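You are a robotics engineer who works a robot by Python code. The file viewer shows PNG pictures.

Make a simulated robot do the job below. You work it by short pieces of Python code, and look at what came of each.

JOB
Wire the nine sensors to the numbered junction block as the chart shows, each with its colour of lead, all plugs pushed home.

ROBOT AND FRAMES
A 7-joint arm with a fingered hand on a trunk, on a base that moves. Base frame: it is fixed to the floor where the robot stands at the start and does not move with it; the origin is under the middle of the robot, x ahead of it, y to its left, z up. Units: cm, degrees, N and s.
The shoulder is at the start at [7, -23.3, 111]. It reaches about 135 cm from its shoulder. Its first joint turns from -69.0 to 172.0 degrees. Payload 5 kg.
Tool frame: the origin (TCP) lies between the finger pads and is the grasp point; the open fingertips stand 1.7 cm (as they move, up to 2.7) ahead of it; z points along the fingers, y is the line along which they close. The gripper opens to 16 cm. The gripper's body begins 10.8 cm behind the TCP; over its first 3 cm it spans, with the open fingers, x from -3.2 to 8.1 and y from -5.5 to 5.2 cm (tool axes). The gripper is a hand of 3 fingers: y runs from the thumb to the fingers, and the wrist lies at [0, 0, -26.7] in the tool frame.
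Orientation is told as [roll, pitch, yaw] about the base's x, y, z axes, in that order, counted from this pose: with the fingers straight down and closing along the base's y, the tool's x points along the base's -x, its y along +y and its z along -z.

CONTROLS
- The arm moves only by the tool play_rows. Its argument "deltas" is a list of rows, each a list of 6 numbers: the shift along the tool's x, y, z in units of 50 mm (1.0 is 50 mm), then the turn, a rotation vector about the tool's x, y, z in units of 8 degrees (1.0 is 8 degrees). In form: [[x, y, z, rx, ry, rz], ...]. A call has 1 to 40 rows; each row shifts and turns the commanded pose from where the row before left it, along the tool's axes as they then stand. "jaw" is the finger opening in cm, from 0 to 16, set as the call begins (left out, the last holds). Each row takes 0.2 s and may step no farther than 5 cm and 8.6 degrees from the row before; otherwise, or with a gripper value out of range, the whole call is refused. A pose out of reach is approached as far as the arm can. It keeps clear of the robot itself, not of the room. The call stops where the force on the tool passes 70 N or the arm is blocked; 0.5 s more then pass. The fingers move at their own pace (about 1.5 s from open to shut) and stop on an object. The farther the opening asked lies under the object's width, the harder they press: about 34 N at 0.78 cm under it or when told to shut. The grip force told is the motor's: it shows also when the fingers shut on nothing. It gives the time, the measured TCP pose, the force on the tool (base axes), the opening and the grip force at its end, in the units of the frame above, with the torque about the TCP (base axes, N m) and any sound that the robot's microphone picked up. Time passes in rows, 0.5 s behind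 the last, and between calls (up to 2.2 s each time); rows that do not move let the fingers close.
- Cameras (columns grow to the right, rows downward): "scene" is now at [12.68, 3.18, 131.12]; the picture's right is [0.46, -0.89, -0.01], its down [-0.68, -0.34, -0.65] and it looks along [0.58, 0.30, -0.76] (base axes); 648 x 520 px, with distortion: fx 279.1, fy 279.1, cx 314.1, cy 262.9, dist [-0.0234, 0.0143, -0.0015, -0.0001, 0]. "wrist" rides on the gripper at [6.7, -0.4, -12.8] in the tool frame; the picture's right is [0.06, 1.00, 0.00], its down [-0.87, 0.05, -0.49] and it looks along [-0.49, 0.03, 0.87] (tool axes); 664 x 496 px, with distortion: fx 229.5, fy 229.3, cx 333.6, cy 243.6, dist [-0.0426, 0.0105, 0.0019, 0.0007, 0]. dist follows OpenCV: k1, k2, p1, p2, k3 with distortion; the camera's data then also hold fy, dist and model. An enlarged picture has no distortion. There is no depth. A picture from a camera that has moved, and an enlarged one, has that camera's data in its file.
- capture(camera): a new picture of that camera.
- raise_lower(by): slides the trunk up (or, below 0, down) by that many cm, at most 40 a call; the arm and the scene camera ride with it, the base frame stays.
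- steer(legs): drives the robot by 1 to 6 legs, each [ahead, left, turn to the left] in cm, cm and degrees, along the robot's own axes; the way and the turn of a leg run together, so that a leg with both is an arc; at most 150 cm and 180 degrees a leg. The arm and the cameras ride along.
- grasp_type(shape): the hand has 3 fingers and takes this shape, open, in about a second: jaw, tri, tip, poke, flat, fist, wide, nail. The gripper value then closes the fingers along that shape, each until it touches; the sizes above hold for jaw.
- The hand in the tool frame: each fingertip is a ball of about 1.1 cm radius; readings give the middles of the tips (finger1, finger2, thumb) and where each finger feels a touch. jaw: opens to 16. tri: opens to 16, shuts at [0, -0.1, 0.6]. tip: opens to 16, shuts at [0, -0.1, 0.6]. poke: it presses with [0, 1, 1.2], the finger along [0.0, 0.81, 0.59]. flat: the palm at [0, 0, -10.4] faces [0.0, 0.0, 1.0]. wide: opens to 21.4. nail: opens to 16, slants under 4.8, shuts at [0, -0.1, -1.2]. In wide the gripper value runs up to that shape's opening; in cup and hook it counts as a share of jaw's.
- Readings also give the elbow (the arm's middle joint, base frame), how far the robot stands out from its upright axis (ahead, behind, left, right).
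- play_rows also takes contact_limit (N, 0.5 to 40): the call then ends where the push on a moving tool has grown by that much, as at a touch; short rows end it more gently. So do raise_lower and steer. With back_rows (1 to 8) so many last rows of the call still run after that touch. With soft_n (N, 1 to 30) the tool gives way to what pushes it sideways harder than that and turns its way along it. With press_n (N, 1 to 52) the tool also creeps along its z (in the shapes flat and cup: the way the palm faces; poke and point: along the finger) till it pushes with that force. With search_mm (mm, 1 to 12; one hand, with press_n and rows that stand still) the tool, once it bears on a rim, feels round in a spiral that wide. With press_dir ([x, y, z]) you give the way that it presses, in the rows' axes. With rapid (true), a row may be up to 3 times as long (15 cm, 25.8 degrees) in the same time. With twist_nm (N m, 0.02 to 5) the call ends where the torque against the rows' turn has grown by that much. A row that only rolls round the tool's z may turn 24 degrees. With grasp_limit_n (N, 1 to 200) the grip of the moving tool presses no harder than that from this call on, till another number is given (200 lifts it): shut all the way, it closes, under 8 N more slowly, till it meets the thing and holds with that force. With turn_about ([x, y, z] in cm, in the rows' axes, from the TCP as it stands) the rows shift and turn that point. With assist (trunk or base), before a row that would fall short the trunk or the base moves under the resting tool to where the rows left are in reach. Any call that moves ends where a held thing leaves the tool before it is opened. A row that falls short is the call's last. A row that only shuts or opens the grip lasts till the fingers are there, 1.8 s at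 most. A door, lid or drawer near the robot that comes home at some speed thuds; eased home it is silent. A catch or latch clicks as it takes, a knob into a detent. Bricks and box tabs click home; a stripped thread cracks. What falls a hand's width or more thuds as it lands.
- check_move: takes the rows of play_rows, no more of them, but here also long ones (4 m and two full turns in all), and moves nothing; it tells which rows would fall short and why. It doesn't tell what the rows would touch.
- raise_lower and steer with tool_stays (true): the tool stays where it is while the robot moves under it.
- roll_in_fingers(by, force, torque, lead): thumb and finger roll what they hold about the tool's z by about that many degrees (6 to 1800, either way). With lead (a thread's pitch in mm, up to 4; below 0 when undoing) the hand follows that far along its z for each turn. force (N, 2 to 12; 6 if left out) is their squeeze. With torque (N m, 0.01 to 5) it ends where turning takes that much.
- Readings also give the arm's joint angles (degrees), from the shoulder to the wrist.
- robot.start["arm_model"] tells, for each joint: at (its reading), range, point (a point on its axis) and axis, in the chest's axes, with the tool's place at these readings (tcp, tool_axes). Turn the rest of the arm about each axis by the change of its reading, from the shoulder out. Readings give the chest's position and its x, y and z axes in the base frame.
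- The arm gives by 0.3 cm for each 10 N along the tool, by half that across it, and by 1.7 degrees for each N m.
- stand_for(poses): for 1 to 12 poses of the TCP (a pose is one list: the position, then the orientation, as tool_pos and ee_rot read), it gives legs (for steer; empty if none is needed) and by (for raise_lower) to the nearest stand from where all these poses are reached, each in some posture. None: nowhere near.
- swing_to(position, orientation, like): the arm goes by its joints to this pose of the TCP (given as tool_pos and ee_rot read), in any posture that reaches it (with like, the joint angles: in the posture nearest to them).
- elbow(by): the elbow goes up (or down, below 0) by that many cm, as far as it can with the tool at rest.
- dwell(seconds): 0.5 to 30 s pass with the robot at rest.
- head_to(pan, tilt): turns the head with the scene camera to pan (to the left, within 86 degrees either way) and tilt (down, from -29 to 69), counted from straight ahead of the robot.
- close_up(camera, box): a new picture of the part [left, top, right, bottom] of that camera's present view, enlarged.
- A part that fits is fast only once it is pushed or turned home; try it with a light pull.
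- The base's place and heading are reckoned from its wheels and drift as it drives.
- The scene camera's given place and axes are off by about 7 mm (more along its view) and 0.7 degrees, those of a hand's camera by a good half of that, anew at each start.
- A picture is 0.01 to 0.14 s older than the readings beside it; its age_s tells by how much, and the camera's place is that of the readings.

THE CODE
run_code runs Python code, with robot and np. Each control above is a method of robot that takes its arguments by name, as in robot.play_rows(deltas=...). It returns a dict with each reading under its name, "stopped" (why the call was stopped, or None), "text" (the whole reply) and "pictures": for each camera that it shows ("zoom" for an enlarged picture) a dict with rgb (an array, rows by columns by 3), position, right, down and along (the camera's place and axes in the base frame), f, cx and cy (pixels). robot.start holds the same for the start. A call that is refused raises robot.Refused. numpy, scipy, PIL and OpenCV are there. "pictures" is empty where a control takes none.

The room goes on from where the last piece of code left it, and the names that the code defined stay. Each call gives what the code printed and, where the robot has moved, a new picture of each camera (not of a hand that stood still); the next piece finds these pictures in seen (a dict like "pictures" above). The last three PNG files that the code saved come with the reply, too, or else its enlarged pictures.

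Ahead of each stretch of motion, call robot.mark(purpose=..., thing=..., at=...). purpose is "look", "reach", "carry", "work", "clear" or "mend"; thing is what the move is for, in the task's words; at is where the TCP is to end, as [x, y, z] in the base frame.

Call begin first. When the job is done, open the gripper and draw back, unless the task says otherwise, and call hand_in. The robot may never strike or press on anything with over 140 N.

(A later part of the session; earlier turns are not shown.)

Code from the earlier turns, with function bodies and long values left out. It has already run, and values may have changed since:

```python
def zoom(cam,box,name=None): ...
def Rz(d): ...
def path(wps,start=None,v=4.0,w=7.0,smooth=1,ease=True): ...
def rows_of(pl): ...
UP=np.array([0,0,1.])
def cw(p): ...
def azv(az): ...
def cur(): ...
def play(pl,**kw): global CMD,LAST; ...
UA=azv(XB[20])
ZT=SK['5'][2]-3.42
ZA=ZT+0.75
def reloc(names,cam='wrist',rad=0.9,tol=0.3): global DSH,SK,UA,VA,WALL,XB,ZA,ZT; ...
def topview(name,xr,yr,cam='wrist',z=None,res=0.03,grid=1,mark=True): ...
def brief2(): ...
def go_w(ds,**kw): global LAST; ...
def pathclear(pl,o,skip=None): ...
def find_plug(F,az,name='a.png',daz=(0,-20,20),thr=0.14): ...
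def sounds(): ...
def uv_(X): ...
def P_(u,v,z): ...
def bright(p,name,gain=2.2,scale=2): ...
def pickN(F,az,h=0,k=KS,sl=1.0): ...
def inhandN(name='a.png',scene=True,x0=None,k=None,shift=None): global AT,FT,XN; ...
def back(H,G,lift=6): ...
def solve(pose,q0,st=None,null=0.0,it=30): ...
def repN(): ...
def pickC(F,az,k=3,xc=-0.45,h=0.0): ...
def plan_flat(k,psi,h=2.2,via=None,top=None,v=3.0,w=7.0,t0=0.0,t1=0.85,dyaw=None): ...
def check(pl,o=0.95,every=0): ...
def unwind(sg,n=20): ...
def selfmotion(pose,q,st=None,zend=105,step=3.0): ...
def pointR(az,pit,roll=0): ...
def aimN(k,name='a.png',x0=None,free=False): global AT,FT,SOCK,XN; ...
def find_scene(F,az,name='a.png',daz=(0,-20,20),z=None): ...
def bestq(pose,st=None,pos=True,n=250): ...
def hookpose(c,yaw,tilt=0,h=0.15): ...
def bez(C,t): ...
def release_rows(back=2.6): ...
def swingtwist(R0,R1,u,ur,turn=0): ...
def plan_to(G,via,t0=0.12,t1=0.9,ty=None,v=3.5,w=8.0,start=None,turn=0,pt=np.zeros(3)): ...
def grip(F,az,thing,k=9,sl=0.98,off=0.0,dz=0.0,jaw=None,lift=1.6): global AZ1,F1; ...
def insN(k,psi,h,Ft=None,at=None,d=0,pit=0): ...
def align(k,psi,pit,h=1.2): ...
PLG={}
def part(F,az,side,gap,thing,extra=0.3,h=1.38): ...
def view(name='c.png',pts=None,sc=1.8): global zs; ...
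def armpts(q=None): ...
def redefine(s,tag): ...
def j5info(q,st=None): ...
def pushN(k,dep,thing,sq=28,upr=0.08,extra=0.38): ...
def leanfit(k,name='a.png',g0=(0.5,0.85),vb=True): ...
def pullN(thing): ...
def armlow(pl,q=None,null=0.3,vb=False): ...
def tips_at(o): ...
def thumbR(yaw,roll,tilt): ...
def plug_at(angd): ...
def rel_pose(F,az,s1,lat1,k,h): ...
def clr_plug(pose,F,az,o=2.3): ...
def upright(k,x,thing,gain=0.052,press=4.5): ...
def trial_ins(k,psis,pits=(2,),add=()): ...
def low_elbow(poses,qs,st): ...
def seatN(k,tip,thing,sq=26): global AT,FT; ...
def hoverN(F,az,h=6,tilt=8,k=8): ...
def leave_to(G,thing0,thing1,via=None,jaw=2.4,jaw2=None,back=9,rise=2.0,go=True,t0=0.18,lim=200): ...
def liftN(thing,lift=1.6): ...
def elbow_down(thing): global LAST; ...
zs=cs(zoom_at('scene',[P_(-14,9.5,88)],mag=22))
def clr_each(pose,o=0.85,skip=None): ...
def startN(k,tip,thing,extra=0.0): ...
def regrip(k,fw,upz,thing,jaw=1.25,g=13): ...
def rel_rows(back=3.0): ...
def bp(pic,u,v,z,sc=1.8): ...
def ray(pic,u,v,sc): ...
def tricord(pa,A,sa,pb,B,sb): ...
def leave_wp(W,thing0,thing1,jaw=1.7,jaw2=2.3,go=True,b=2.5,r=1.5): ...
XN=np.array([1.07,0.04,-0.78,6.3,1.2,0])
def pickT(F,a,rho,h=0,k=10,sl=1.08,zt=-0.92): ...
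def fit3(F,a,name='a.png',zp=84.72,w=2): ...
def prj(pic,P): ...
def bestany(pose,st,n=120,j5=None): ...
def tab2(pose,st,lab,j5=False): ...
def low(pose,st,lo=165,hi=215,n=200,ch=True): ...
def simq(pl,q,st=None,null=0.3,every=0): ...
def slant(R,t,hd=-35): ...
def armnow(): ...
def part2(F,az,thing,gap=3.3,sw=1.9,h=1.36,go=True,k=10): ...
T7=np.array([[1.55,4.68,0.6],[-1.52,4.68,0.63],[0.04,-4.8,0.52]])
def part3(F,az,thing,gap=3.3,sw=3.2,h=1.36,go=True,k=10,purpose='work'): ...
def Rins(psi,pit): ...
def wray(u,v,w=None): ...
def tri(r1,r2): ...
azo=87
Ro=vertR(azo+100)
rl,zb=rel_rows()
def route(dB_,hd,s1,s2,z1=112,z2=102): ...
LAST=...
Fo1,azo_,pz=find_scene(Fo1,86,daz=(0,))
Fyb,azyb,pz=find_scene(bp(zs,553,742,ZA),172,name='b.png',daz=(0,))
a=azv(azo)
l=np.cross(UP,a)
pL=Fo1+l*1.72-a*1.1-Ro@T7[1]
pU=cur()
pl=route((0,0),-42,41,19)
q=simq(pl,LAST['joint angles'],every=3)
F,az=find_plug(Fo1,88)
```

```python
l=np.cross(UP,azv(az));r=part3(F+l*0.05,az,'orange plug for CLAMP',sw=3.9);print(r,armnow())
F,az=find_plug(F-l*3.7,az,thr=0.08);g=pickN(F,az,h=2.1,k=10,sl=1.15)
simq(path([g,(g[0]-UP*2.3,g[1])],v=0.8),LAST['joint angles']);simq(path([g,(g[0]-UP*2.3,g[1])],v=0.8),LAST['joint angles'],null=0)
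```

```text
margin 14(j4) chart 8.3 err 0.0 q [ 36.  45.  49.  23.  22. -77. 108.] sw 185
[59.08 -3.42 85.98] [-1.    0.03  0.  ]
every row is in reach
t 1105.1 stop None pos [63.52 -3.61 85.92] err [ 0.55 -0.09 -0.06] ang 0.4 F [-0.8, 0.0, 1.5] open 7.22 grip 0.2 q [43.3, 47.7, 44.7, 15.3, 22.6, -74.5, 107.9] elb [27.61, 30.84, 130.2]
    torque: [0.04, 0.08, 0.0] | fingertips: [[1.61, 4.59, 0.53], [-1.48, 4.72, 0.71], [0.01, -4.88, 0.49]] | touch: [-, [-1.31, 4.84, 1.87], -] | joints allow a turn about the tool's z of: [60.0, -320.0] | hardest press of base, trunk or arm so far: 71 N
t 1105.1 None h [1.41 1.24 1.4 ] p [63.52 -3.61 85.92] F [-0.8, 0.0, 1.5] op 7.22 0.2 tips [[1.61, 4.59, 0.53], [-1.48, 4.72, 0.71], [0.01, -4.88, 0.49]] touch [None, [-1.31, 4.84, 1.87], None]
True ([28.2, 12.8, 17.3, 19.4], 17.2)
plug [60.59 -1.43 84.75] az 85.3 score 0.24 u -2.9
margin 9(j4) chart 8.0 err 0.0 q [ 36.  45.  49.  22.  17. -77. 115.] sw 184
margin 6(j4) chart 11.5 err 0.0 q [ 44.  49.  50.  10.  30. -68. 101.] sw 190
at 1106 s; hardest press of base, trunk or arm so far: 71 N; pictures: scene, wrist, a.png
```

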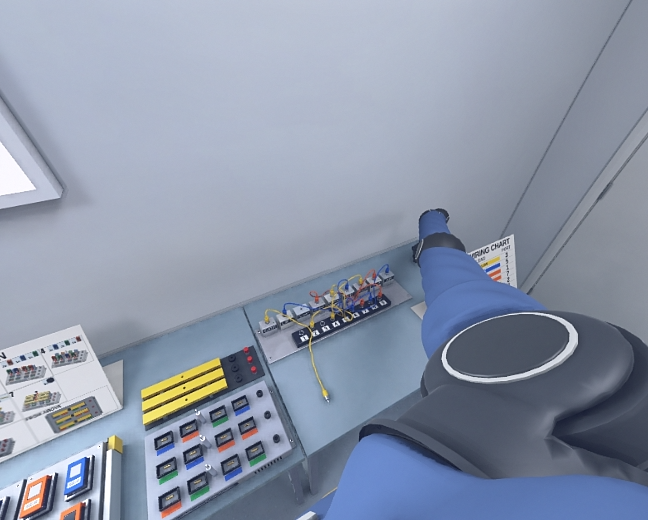

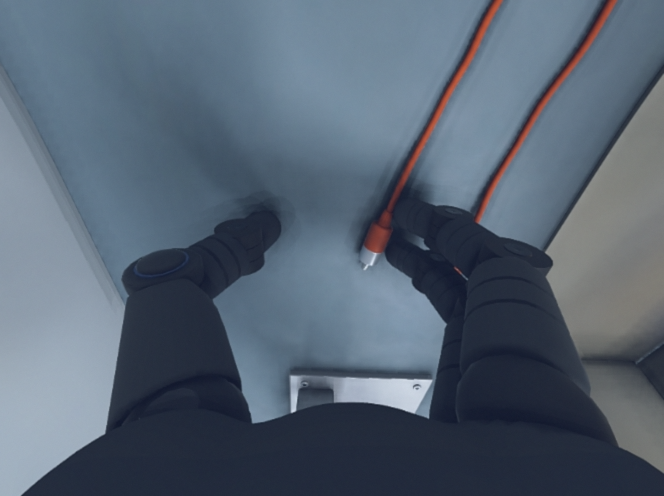

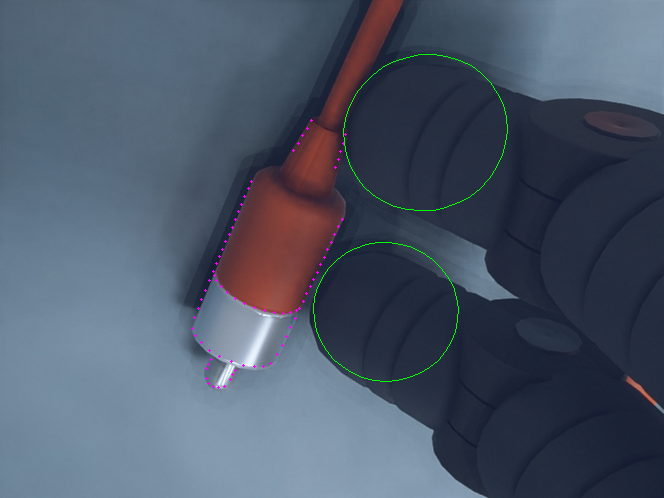

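```python
g=pickN(F,az,h=2.3,k=10,sl=1.15);d=g[0]-cur()[0];print(d)
robot.mark(purpose='reach',thing='orange plug for CLAMP',at=list(map(float,g[0]-UP*2.3)))
go_w([d*0.35,d*0.4,d*0.25,0*UP],jaw=2.3);brief2();print(armnow(),LAST['joint angles'])
F,az=find_plug(F,az,'c.png',daz=(0,));print(uv_(F))
if F[0]>59: r=grip(F,az,'orange plug for CLAMP',k=10,sl=1.13);print(r,XN,armnow(),sounds())
```

```text
[-2.91 -0.35  0.28]
t 1107.8 None h [3.62 3.57 3.86] p [59.97 -3.72 86.27] F [0.0, 0.6, 0.3] op 2.56 0.2 tips [[1.47, 2.02, -1.35], [-1.52, 2.01, -1.3], [0.03, -2.28, -1.6]] touch None
([27.1, 8.8, 14.8, 15.9], 20.7) [34.6, 42.7, 49.0, 31.1, 30.1, -82.5, 100.0]
plug [60.15 -1.52 84.75] az 84.1 score 0.28 u -3.3
[ -3.6 -48.3]
lateral [ 1.89  2.41 -2.32] s [4.24 1.29 2.03] h [1.46 1.36 1.61] skew 9.9
  F [0.5, -0.4, -0.1] None None
plug [60.07 -1.47 84.75] az 84.2 score 0.24 u -3.4
  pressed h [0.96 0.92 1.1 ] [-0.9, 0.3, 6.6] [True, True, True]
t 1111.1 None h [0.94 0.89 1.15] p [60.19 -3.92 83.79] F [-0.93, -0.03, 6.04] op 0.97 5.4 tips [[1.53, 1.54, -1.16], [-1.52, 1.52, -1.1], [0.04, -1.68, -1.36]] touch [[1.51, 1.09, -0.45], [-1.55, 1.16, -0.48], [-0.05, -1.13, -0.72]]
plug [60.39 -1.59 84.75] az 86.6 score 0.17 u -3.1
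lateral [ 1.39  1.77 -1.61] s [4.05 1.03 2.16] h [0.94 0.89 1.15] skew 7.5
  squeezed 0.89 [[1.52, 0.71, -0.82], [-1.37, 0.86, -0.82], [-0.13, -0.85, -1.11]]
t 1113.0 None h [2.65 2.59 2.75] p [60.12 -3.84 85.34] F [-0.6, 1.1, -0.7] op 0.87 14.1 tips [[1.5, 1.45, -1.33], [-1.49, 1.37, -1.26], [0.05, -1.57, -1.41]] touch [[1.5, 0.49, -1.04], [-1.43, 0.58, -1.06], [-0.08, -0.64, -1.21]]
in hand: s2 1.21 y 0.06 z -0.78 skew 8.4 pitch 0.7 shift [ 0.01 -0.02] score 0.30 | tip [-3.42 -0.44 -0.82]
True [ 1.21  0.06 -0.78  8.39  0.69  0.01 -0.02] ([27.0, 9.0, 14.9, 15.8], 20.7) ['hardest press of base, trunk or arm so far: 71 N']
at 1113 s; hardest press of base, trunk or arm so far: 71 N; pictures: scene, wrist, c.png, b.png, a.png
```

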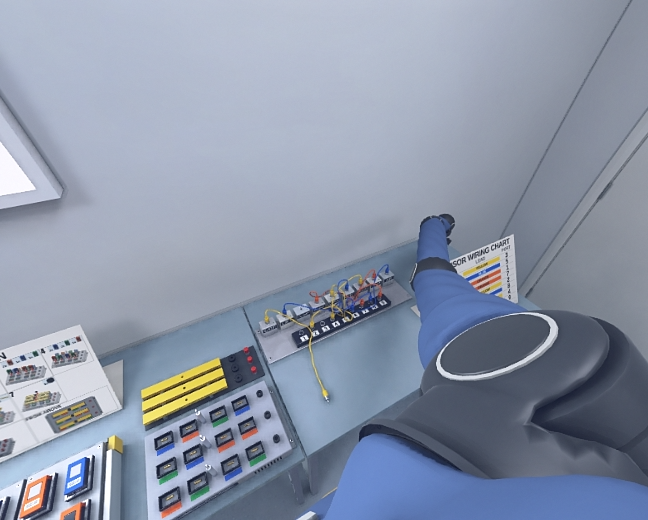

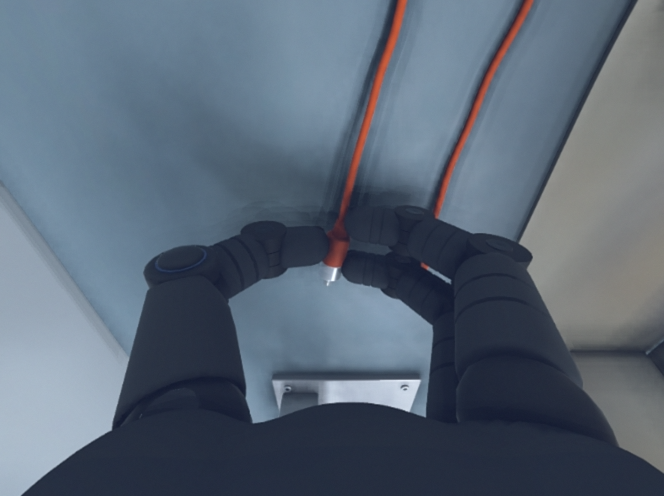

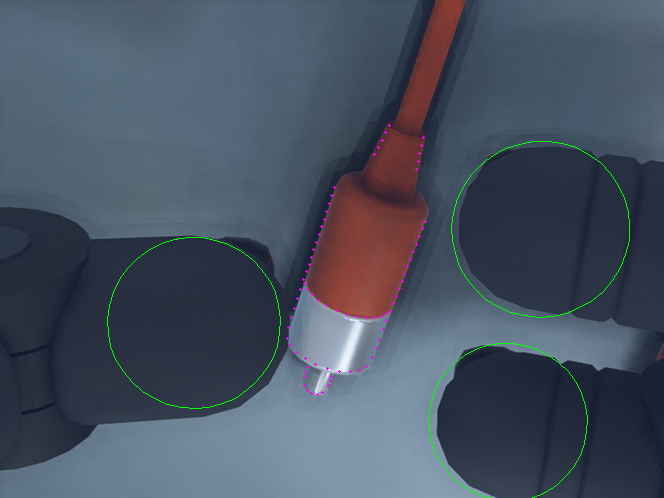

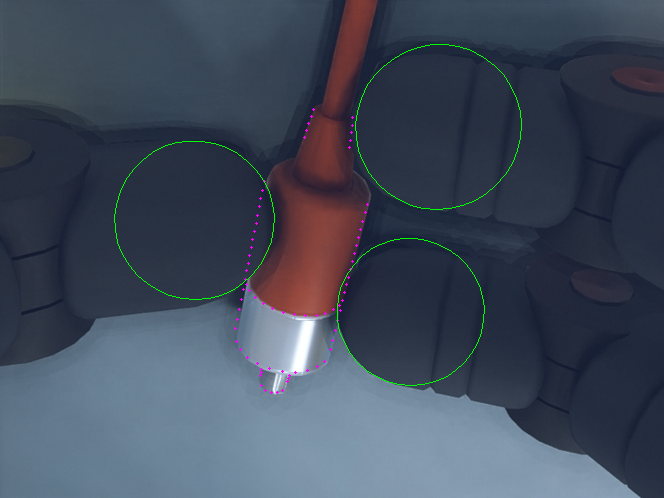

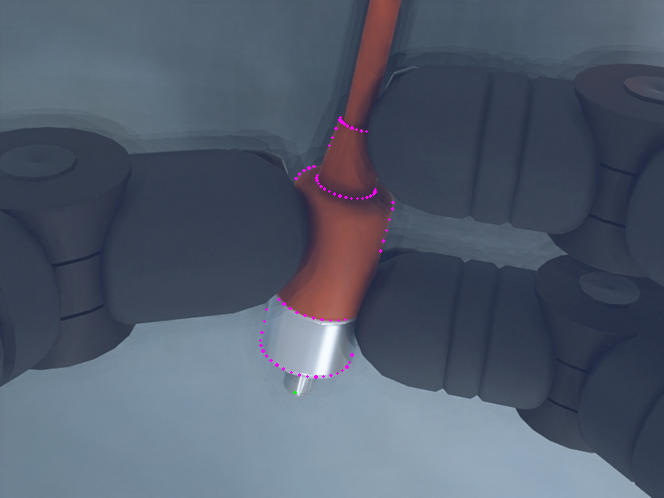

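```python
p,R=cur()
W1=[(p+[0.8,0.3,9],slant(R,6,-42)),(np.array([62,-2,107.]),slant(Rz(4)@R,28,-42)),(np.array([61.5,1,120.]),slant(Rz(16)@R,52,-42)),(np.array([59,6,129.]),slant(Rz(30)@R,66,-44)),
    (np.array([54,13,128]),Rins(-50,21)),(np.array([48,21,122]),Rins(-49,18)),(np.array([39,29,109]),Rins(-45,13)),(P_(-25,-5,102),Rins(-35,10)),(P_(-22,8,100),Rins(-18,8)),(P_(-16,13,100.5),Rins(-5,8))]
pl=path(W1,v=3.4,w=6.5,smooth=2);print(len(pl),pathclear(pl,0.8));q=simq(pl,LAST['joint angles'],every=3);simq(pl,LAST['joint angles'],null=0.05)
print(robot.check_move(deltas=rows_of(pl)[:40])['text'].split('\n')[0])
for psi in (-6,0,6,10):
    for pit in (4,7): print(psi,pit,clr_each(insN('CLAMP',psi,0.05,pit=pit)))
```

```text
38 {'table': 1.63, 'wall': 12.69, 'sens': 17.12, 'block': 11.87, 'chart': 7.95, 'plugs': 11.32}
   0 [60. -4. 85.] [ 38.  45.  50.  24.  30. -78. 104.] sw 186 elb [ 26.  32. 126.] [27.1, 9.5, 14.9, 16.1] e0.0
   3 [61. -3. 94.] [ 31.  39.  48.  46.  40. -87.  96.] sw 181 elb [ 24.  35. 120.] [27.8, 10.6, 17.4, 15.6] e0.0
   6 [ 62.  -2. 104.] [ 26.  34.  49.  70.  45. -88.  91.] sw 179 elb [ 20.  38. 115.] [30.4, 13.7, 19.8, 15.7] e0.0
   9 [ 62.  -1. 113.] [ 24.  27.  51.  87.  42. -81.  85.] sw 183 elb [ 19.  43. 111.] [34.0, 18.3, 22.1, 18.2] e0.0
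   12 [ 61.   2. 122.] [ 23.  21.  53. 101.  34. -72.  79.] sw 187 elb [ 17.  48. 108.] [38.3, 23.3, 25.3, 22.2] e0.0
   15 [ 58.   8. 128.] [ 16.  19.  49. 113.  31. -69.  73.] sw 179 elb [ 11.  48. 105.] [40.4, 27.3, 28.3, 24.6] e0.0
   18 [ 53.  14. 127.] [  4.  17.  43. 122.  34. -66.  67.] sw 169 elb [  1.  47. 102.] [44.0, 30.6, 30.5, 21.9] e0.0
   21 [ 48.  21. 122.] [ -4.   9.  39. 129.  36. -58.  67.] sw 167 elb [-9. 51. 99.] [52.6, 35.3, 32.0, 19.3] e0.0
   24 [ 43.  26. 115.] [-16.   2.  35. 131.  31. -45.  77.] sw 163 elb [-21.  54. 100.] [63.3, 40.2, 34.0, 19.3] e0.0
   27 [ 38.  31. 108.] [-27.  -1.  28. 130.  31. -31.  83.] sw 156 elb [-32.  54. 103.] [72.7, 45.4, 38.3, 24.1] e0.0
   30 [ 34.  39. 103.] [-36.  -2.  19. 129.  30. -18.  88.] sw 147 elb [-40.  52. 107.] [78.7, 50.7, 43.4, 30.6] e0.0
   33 [ 34.  48. 101.] [-40.   2.  10. 127.  28. -10.  89.] sw 144 elb [-41.  48. 109.] [78.7, 53.7, 47.3, 37.4] e0.0
   36 [ 38.  56. 100.] [-38.  10.   5. 126.  22. -10.  93.] sw 136 elb [-37.  42. 108.] [72.7, 51.5, 47.2, 41.8] e0.0
   37 [ 40.  58. 100.] [-37.  13.   5. 125.  19. -10.  94.] sw 133 elb [-35.  40. 108.] [70.2, 50.1, 46.6, 42.5] e0.0
margin 13(j4) chart 9.5 err 0.0 q [-37.  13.   5. 125.  19. -10.  94.] sw 133
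margin 13(j4) chart 9.5 err 0.0 q [-35.   5.  12. 125.   9. -10.  92.] sw 144
every row is in reach
-6 4 {'READER': [1.22, 1.24, 2.08], '2': [1.88, 1.3, 1.22], 'LIFT': [0.39, 0.34, 1.32]}
-6 7 {'READER': [1.16, 1.17, 1.99], '2': [2.18, 1.52, 1.28], 'LIFT': [0.35, 0.25, 1.2]}
0 4 {'READER': [0.99, 0.98, 1.85], '2': [1.66, 1.05, 0.95], 'LIFT': [0.85, 0.79, 1.7]}
0 7 {'READER': [0.93, 0.89, 1.75], '2': [1.99, 1.29, 1.01], 'LIFT': [0.77, 0.68, 1.56]}
6 4 {'READER': [0.62, 0.62, 1.57], '2': [1.67, 1.06, 0.95], 'LIFT': [1.18, 1.12, 1.98]}
6 7 {'READER': [0.59, 0.55, 1.52], '2': [1.99, 1.3, 1.02], 'LIFT': [1.12, 1.04, 1.88]}
10 4 {'READER': [0.43, 0.38, 1.33], '2': [1.79, 1.2, 1.11], 'LIFT': [1.41, 1.35, 2.18]}
10 7 {'READER': [0.37, 0.27, 1.23], '2': [2.1, 1.43, 1.17], 'LIFT': [1.33, 1.25, 2.07]}
at 1113 s; hardest press of base, trunk or arm so far: 71 N; pictures: scene, wrist
```

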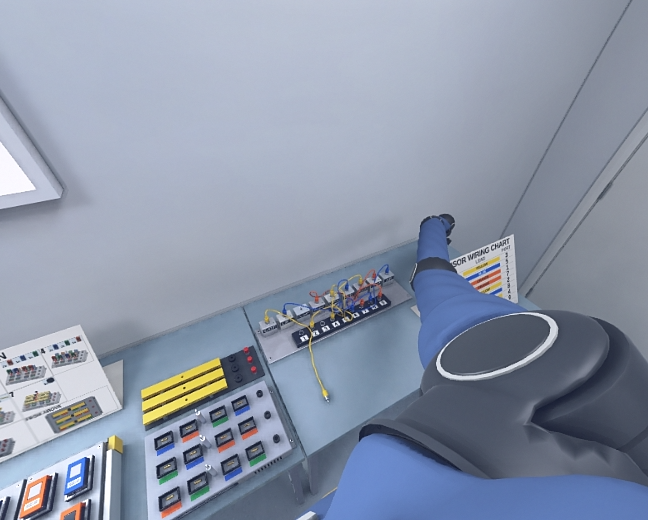

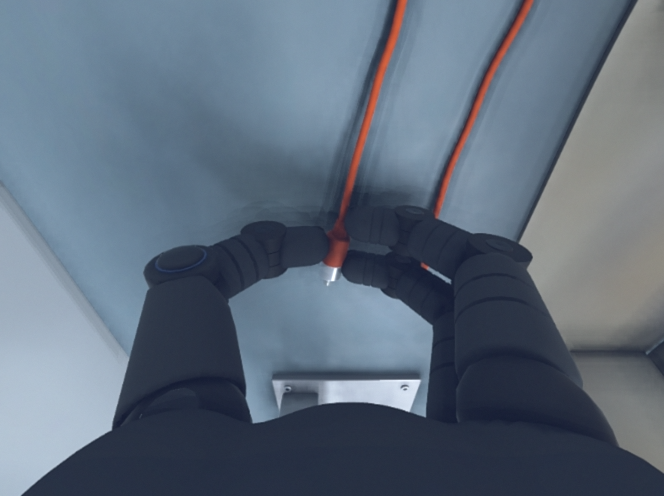

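```python
pl1=path(W1[:2]+[(np.array([60,1,120.]),W1[2][1]),(np.array([57,5,129.]),W1[3][1])],v=3.2,w=6,smooth=2);simq(pl1,LAST['joint angles']);ok,pc=check(pl1,o=0.8)
if ok:
    robot.mark(purpose='carry',thing='orange plug for CLAMP',at=list(map(float,pl1[-1][0])))
    play(pl1);print(armnow());view('c.png',[np.array([45,25,84]),np.array([75,-20,84]),np.array([50,10,140]),np.array([70,0,138])]);inhandN(x0=list(XN[:5]),scene=False)
```

```text
margin 22(j4) chart 9.5 err 0.0 q [ 20.  18.  54. 112.  28. -69.  74.] sw 186
16 rows {'table': 1.63, 'wall': 12.68, 'sens': 17.33, 'block': 26.29, 'chart': 9.23, 'plugs': 19.22} | every row is in reach
t 1117.3 stop None pos [ 57.     5.11 129.1 ] err [-0.    0.11  0.1 ] ang 0.1 F [0.4, 0.8, -0.2] open 0.86 grip 13.7 q [17.2, 19.3, 52.5, 112.7, 26.7, -70.0, 77.9] elb [11.95, 48.62, 105.24]
    torque: [0.02, 0.0, -0.03] | fingertips: [[1.5, 1.45, -1.33], [-1.49, 1.37, -1.26], [0.05, -1.57, -1.41]] | touch: [[1.51, 0.56, -0.98], [-1.47, 0.65, -1.12], [-0.06, -0.69, -1.25]] | joints allow a turn about the tool's z of: [260.0, -360.0] | hardest press of base, trunk or arm so far: 71 N
([40.1, 27.1, 28.3, 25.0], 29.0)
in hand: s2 1.17 y 0.07 z -0.74 skew 8.1 pitch 2.0 shift [ 0.   -0.01] score 0.39 | tip [-3.4  -0.41 -0.86]
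at 1119 s; hardest press of base, trunk or arm so far: 71 N; pictures: scene, wrist, c.png, a.png
```

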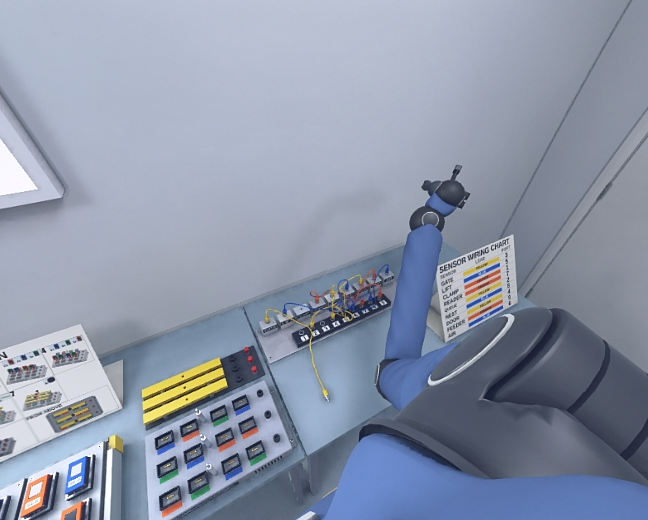

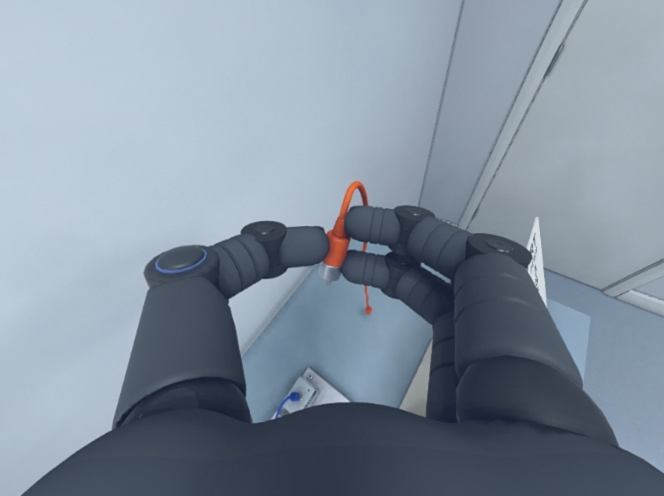

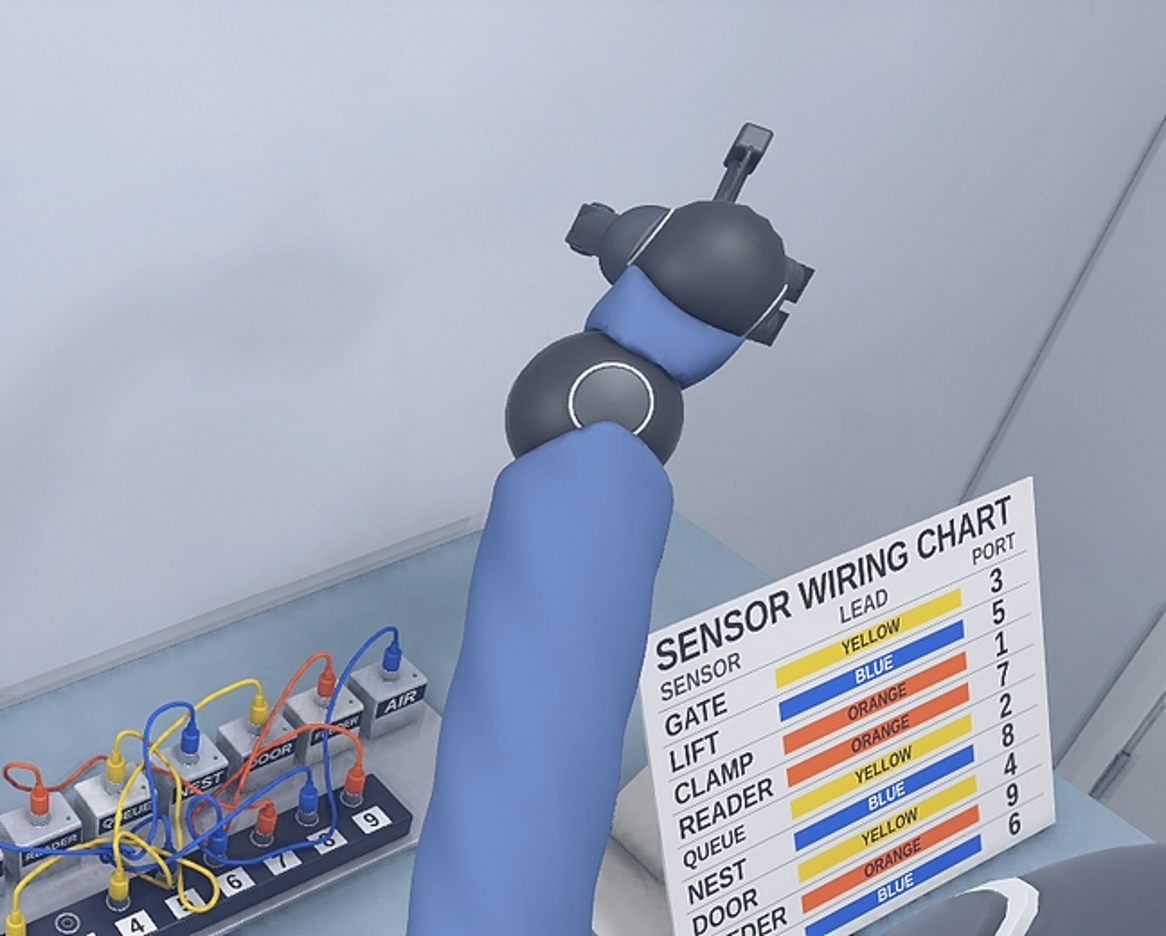

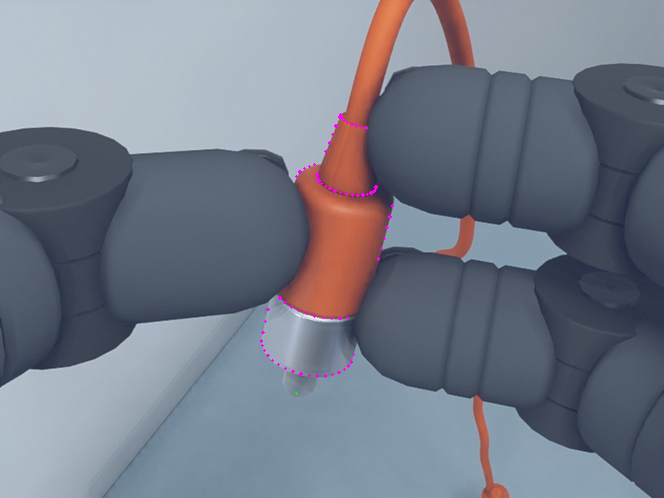

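```python
pl2=path(W1[4:],v=2.9,w=6,smooth=3);simq(pl2,LAST['joint angles']);ok,pc=check(pl2,o=0.8)
if ok and pc['chart']>4:
    robot.mark(purpose='carry',thing='orange plug for CLAMP',at=list(map(float,pl2[-1][0])))
    play(pl2);view('c.png',[P_(5,30,97),P_(-36,26,ZT),P_(3,-30,97),P_(-36,-24,ZT)]);zs1=zs;inhandN(x0=list(XN[:5]),scene=False)
    zw=cw(zoom('wrist',[183,145,483,370]));bright(zw,'b.png',1.2,1.5)
```

```text
margin 14(j4) chart 18.8 err 0.0 q [-37.  14.   4. 125.  21. -11.  95.] sw 131
27 rows {'table': 13.97, 'wall': 19.52, 'sens': 17.12, 'block': 11.87, 'chart': 7.86, 'plugs': 11.32} | every row is in reach
t 1129.0 stop None pos [ 40.06  57.79 100.27] err [ 0.02  0.08 -0.23] ang 0.4 F [-0.3, 1.0, 0.1] open 0.74 grip 13.6 q [-35.7, 7.4, 9.1, 124.9, 13.1, -10.1, 92.3] elb [-36.81, 45.41, 107.16]
    torque: [-0.02, -0.01, -0.01] | fingertips: [[1.43, 1.31, -1.32], [-1.48, 1.27, -1.14], [0.02, -1.53, -1.54]] | touch: [[1.4, 0.54, -0.44], [-1.4, 0.54, -0.99], [-0.27, -0.78, -0.85]] | joints allow a turn about the tool's z of: [80.0, -270.0] | hardest press of base, trunk or arm so far: 71 N
in hand: s2 1.06 y 0.07 z -0.72 skew 7.7 pitch 5.0 shift [-0.01 -0.  ] score 0.30 | tip [-3.31 -0.38 -1.01]
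at 1129 s; hardest press of base, trunk or arm so far: 71 N; pictures: scene, wrist, c.png, a.png, b.png
```

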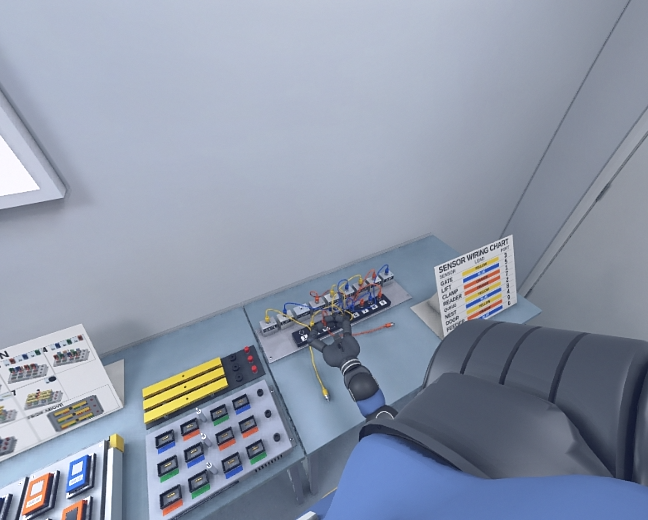

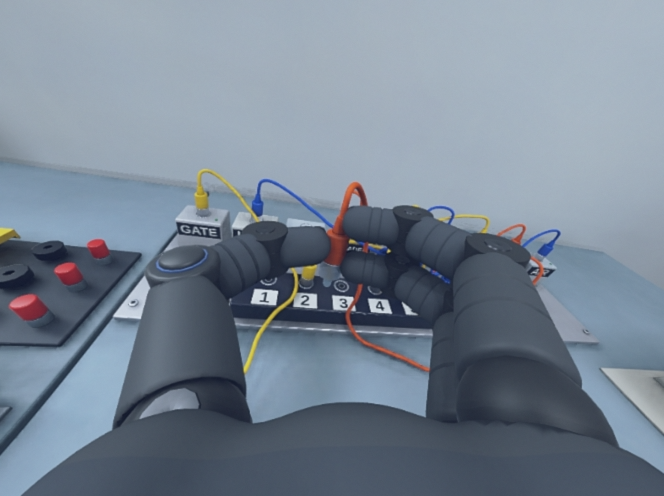

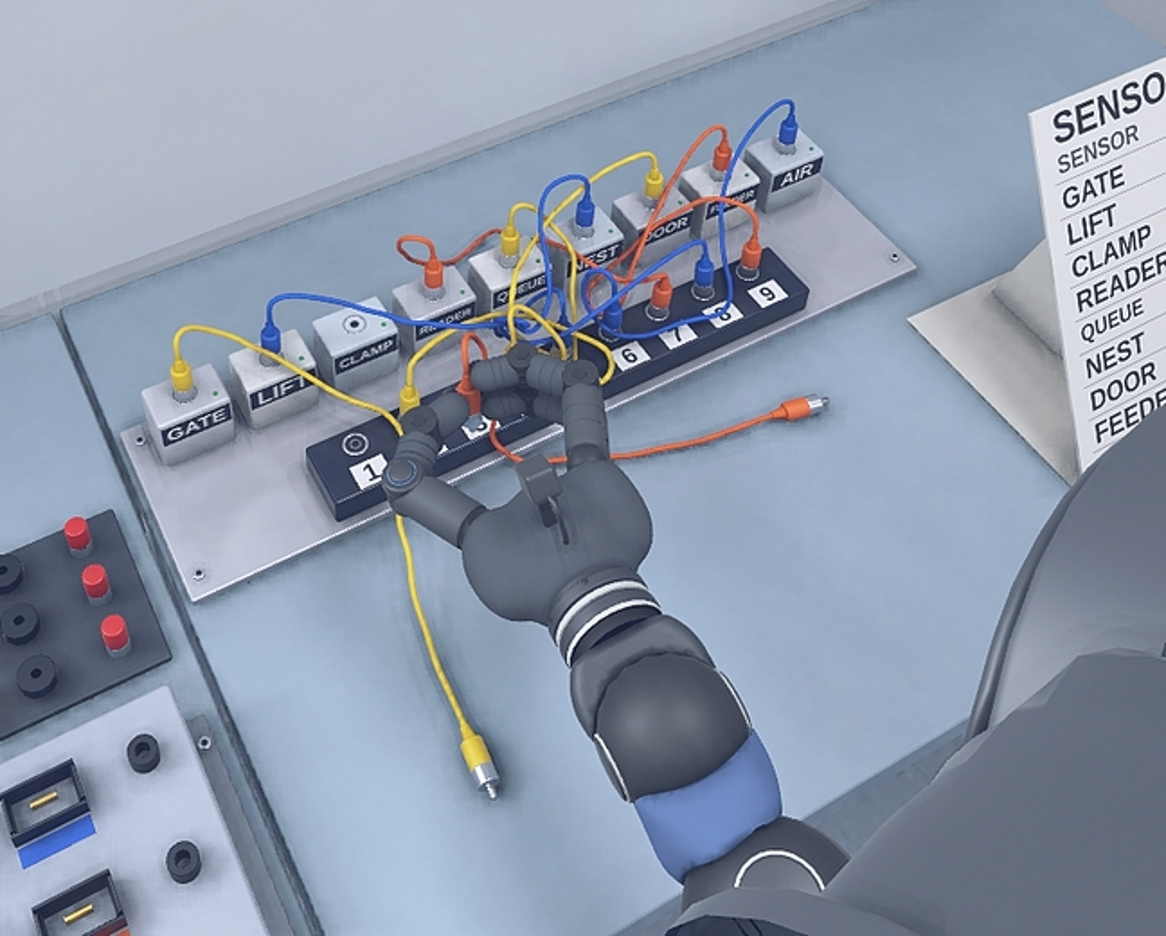

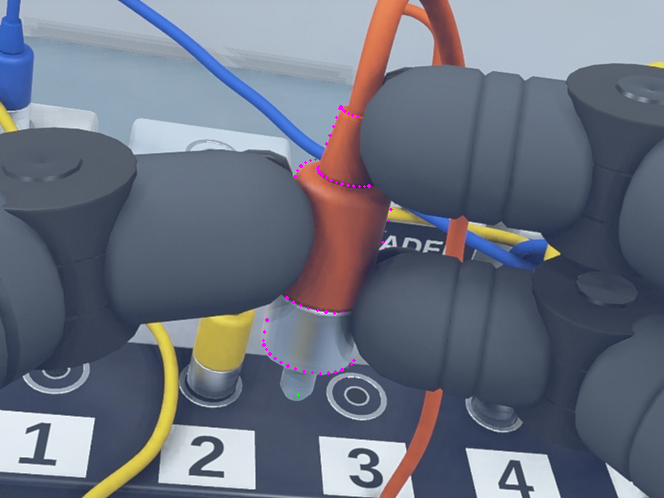

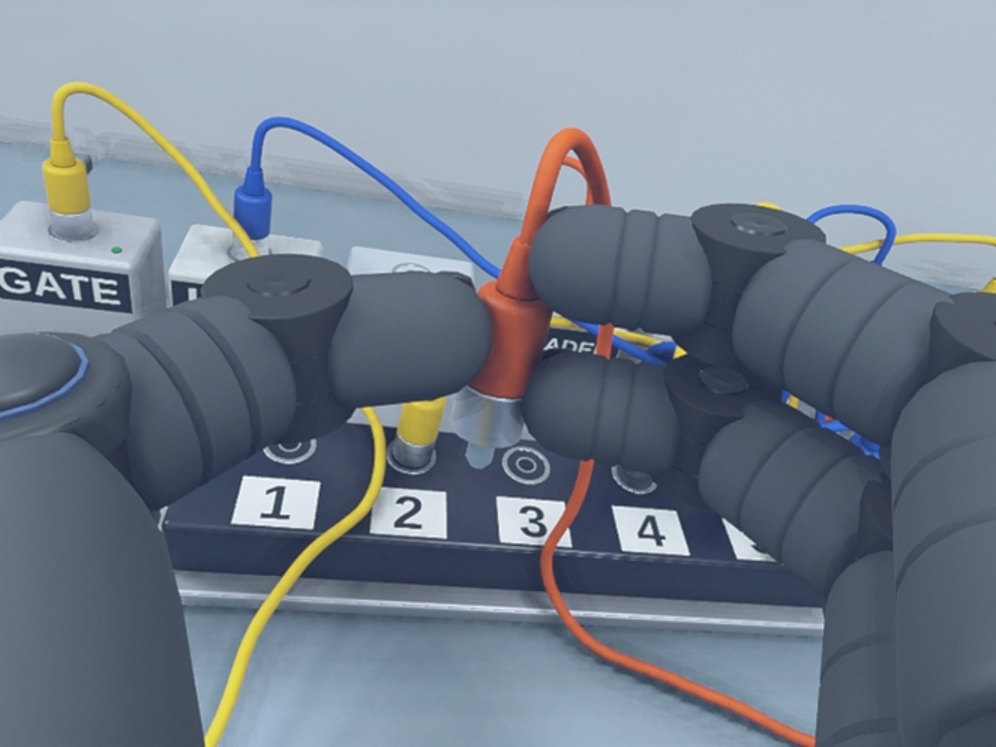

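```python
b_=tricord(zw,[(290,122),(350,160),(420,210),(460,245),(490,270),(620,345)],1.5,zs1,[(270,315),(275,300),(300,296),(350,303),(400,314),(450,324),(495,328)],1.8)
y_=tricord(zw,[(570,325),(640,338)],1.5,zs1,[(409,370),(420,345),(445,328),(480,316),(510,312)],1.8)
for u,v in [(409,370),(420,345),(445,328),(480,316)]: print([ (np.round(uv_(bp(zs1,u,v,z)),1).tolist(),z) for z in (92.5,94,95.5)])
y2=tricord(zw,[(130,118),(200,180),(250,250),(378,440),(365,510),(290,570)],1.5,zs1,[(177,345),(190,327),(240,342),(290,370),(340,396),(385,412),(402,435),(398,520)],1.8)
```

```text
(290, 122) uv [-0.5 19.4] z 96.3 e 0.01
(350, 160) uv [-0.7 17. ] z 95.2 e 0.00
(420, 210) uv [-2.1 14.1] z 94.3 e 0.01
(460, 245) uv [-2.8 12.4] z 93.4 e 0.02
(490, 270) uv [-3.4 11.1] z 92.8 e 0.03
(620, 345) uv [-7.1  6.3] z 92.7 e 0.03
(570, 325) uv [-5.5  7.9] z 92.1 e 0.00
(640, 338) uv [-6.1  5.2] z 92.3 e 0.01
[([-7.9, 13.0], 92.5), ([-9.0, 13.6], 94), ([-10.0, 14.1], 95.5)]
[([-6.3, 11.3], 92.5), ([-7.3, 11.8], 94), ([-8.4, 12.3], 95.5)]
[([-5.7, 8.9], 92.5), ([-6.8, 9.4], 94), ([-7.9, 10.0], 95.5)]
[([-6.0, 6.0], 92.5), ([-7.0, 6.6], 94), ([-8.1, 7.2], 95.5)]
(130, 118) uv [ 0.8 25.6] z 94.8 e 0.00
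(200, 180) uv [ 0.2 22.9] z 92.9 e 0.22
(250, 250) uv [ 4.6 21.7] z 86.9 e 0.00
(378, 440) uv [-8.  14.6] z 87.4 e 0.01
(365, 510) uv [-9.8 14.8] z 85.5 e 0.03
(290, 570) uv [-14.   17.1] z 87.6 e 0.04
at 1129 s; hardest press of base, trunk or arm so far: 71 N; pictures: none, as the robot has not moved
```

```python
H=insN('CLAMP',1,7.0,pit=7,d=UA*0.4)
pl=path([(cur()[0]+UA*6+UP*0.8,Rins(-2,7)),H],v=2.4,w=4);q=armlow(pl);ok,pc=check(pl,o=0.8);print(j5info(solve(insN('CLAMP',1,0.05,pit=7),q)[0]))
if ok:
    robot.mark(purpose='carry',thing='orange plug for CLAMP',at=list(map(float,H[0])))
    play(pl,contact_limit=8);view('c.png',[P_(6,26,102),P_(-30,22,ZT),P_(6,-12,100),P_(-30,-14,ZT)]);zz=zoom('wrist',[193,165,493,390]);bright(zz,'b.png',1.2,1.5);inhandN(x0=list(XN[:5]),scene=True)
```

```text
j5 low 99.0 margin 20(j4) chart 41.8 err 0.0 q [-18.  16.   7. 109.   8.  -6.  99.] elbow [-19.  43. 102.]
9 rows {'table': 11.29, 'wall': 16.33, 'sens': 7.2, 'block': 8.49, 'chart': 34.8, 'plugs': 3.99} | every row is in reach
(array([21.2, 55.7, 93.8]), 17, array([30.5, 57. , 93.3]), 74)
t 1137.2 stop None pos [57.39 60.92 99.46] err [ 0.1  -0.02  0.1 ] ang 0.2 F [-0.4, 0.1, -0.8] open 0.74 grip 13.5 q [-18.4, 14.7, 8.0, 109.4, 7.2, -6.6, 98.0] elb [-19.59, 44.33, 102.03]
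    torque: [0.0, 0.03, -0.02] | fingertips: [[1.43, 1.31, -1.32], [-1.48, 1.27, -1.14], [0.02, -1.53, -1.54]] | touch: [[1.38, 0.45, -0.47], [-1.42, 0.47, -1.01], [-0.26, -0.64, -0.83]] | joints allow a turn about the tool's z of: [80.0, -290.0] | hardest press of base, trunk or arm so far: 71 N
in hand: s2 1.07 y 0.06 z -0.72 skew 8.4 pitch 5.0 shift [-0.    0.06] score 0.47 | tip [-3.3  -0.43 -1.  ]
at 1137 s; hardest press of base, trunk or arm so far: 71 N; pictures: scene, wrist, c.png, b.png, a.png
```

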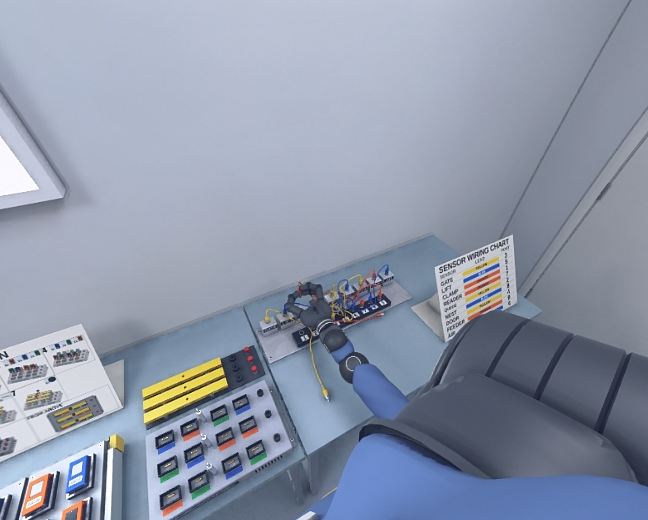

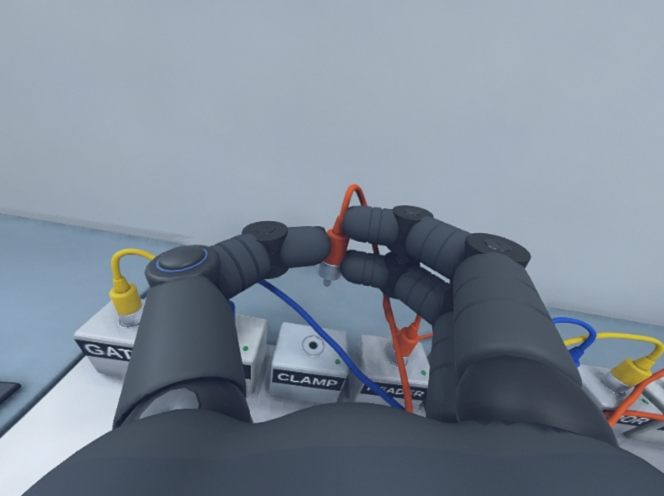

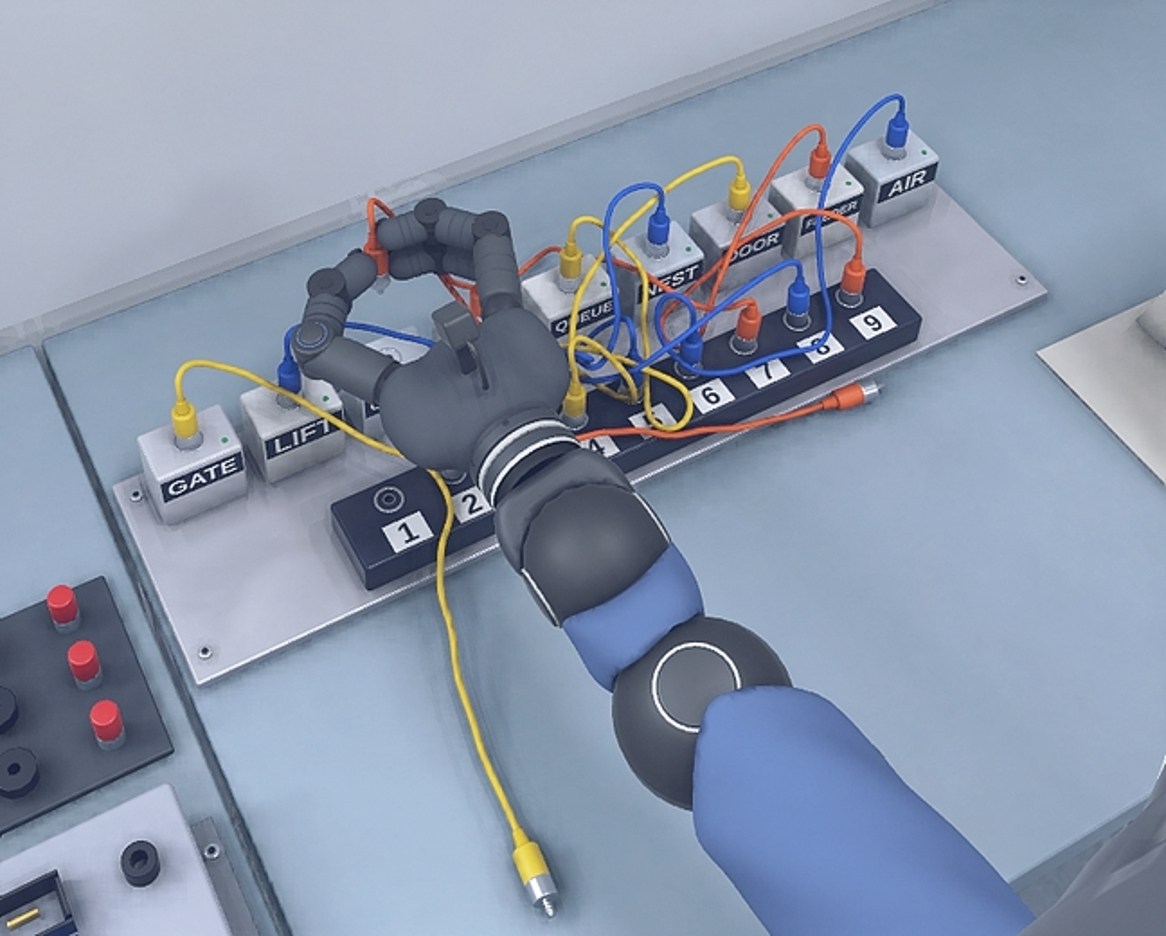

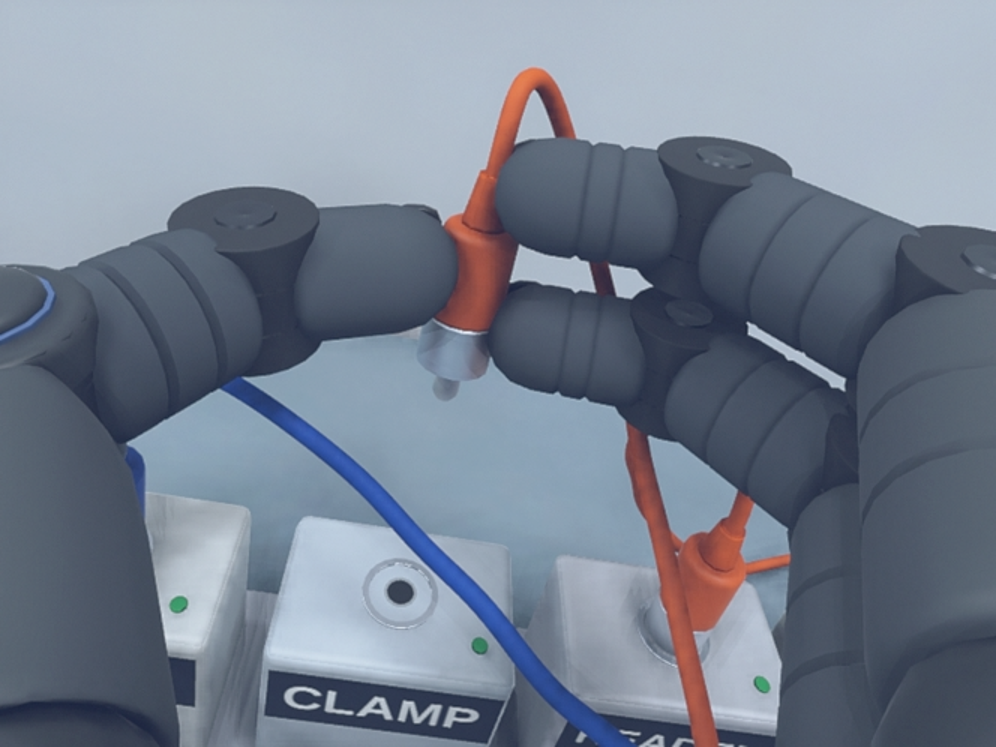

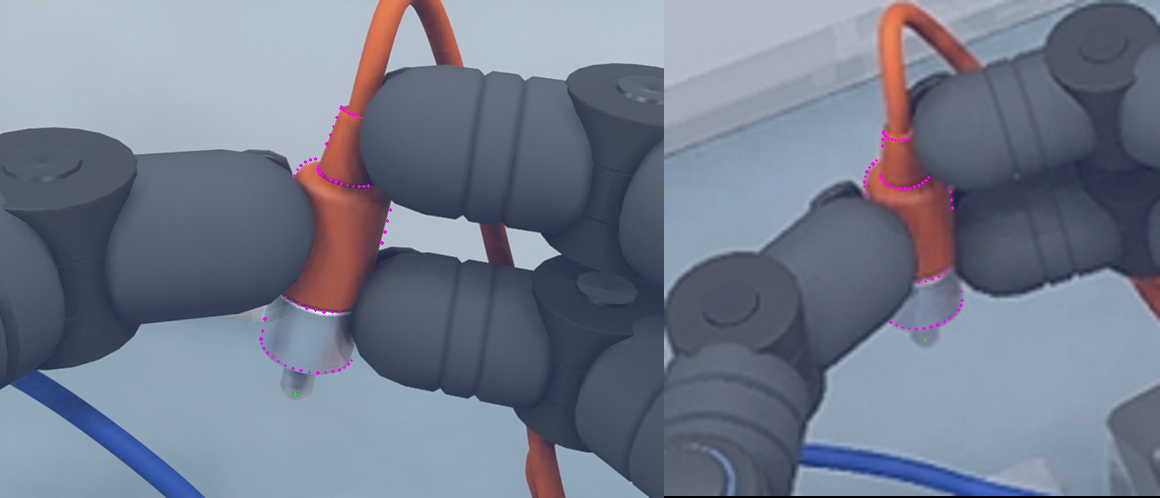

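```python
H=insN('CLAMP',1,1.75,pit=7,d=UA*0.05)
pl=path([(H[0]+UP*2.0+UA*0.4,H[1]),H],v=1.2,w=3)
robot.mark(purpose='carry',thing='orange plug for CLAMP',at=list(map(float,H[0])))
play(pl,contact_limit=7);view('c.png',[P_(6,26,102),P_(-30,22,ZT),P_(6,-12,100),P_(-30,-14,ZT)]);zz=zoom('wrist',[213,165,473,360]);bright(zz,'b.png',1.2,1.5);tip=aimN('CLAMP',free=True,thr=800)
```

```text
t 1139.7 stop None pos [56.93 60.92 94.15] err [-0.02  0.04  0.05] ang 0.5 F [0.1, -0.5, 1.6] open 0.73 grip 13.9 q [-18.2, 13.5, 7.4, 103.8, 7.5, -1.2, 97.1] elb [-20.09, 45.31, 101.58]
    torque: [0.04, 0.08, -0.01] | fingertips: [[1.43, 1.31, -1.32], [-1.48, 1.27, -1.14], [0.02, -1.53, -1.54]] | touch: [[1.4, 0.52, -0.55], [-1.46, 0.49, -1.08], [-0.24, -0.74, -0.76]] | joints allow a turn about the tool's z of: [80.0, -300.0] | hardest press of base, trunk or arm so far: 71 N
rings [ 0.17 -0.01] 4325 [ 0.04 -0.03] 1346
s2 1.14 y 0.09 z -0.51 skew 7.9 pitch 6.7 lam -0.05 score 0.45 | tip-socket u,v,z [-0.02  0.03  0.71] lean u,v [9.  0.3]
at 1140 s; hardest press of base, trunk or arm so far: 71 N; pictures: scene, wrist, c.png, b.png, a.png
```

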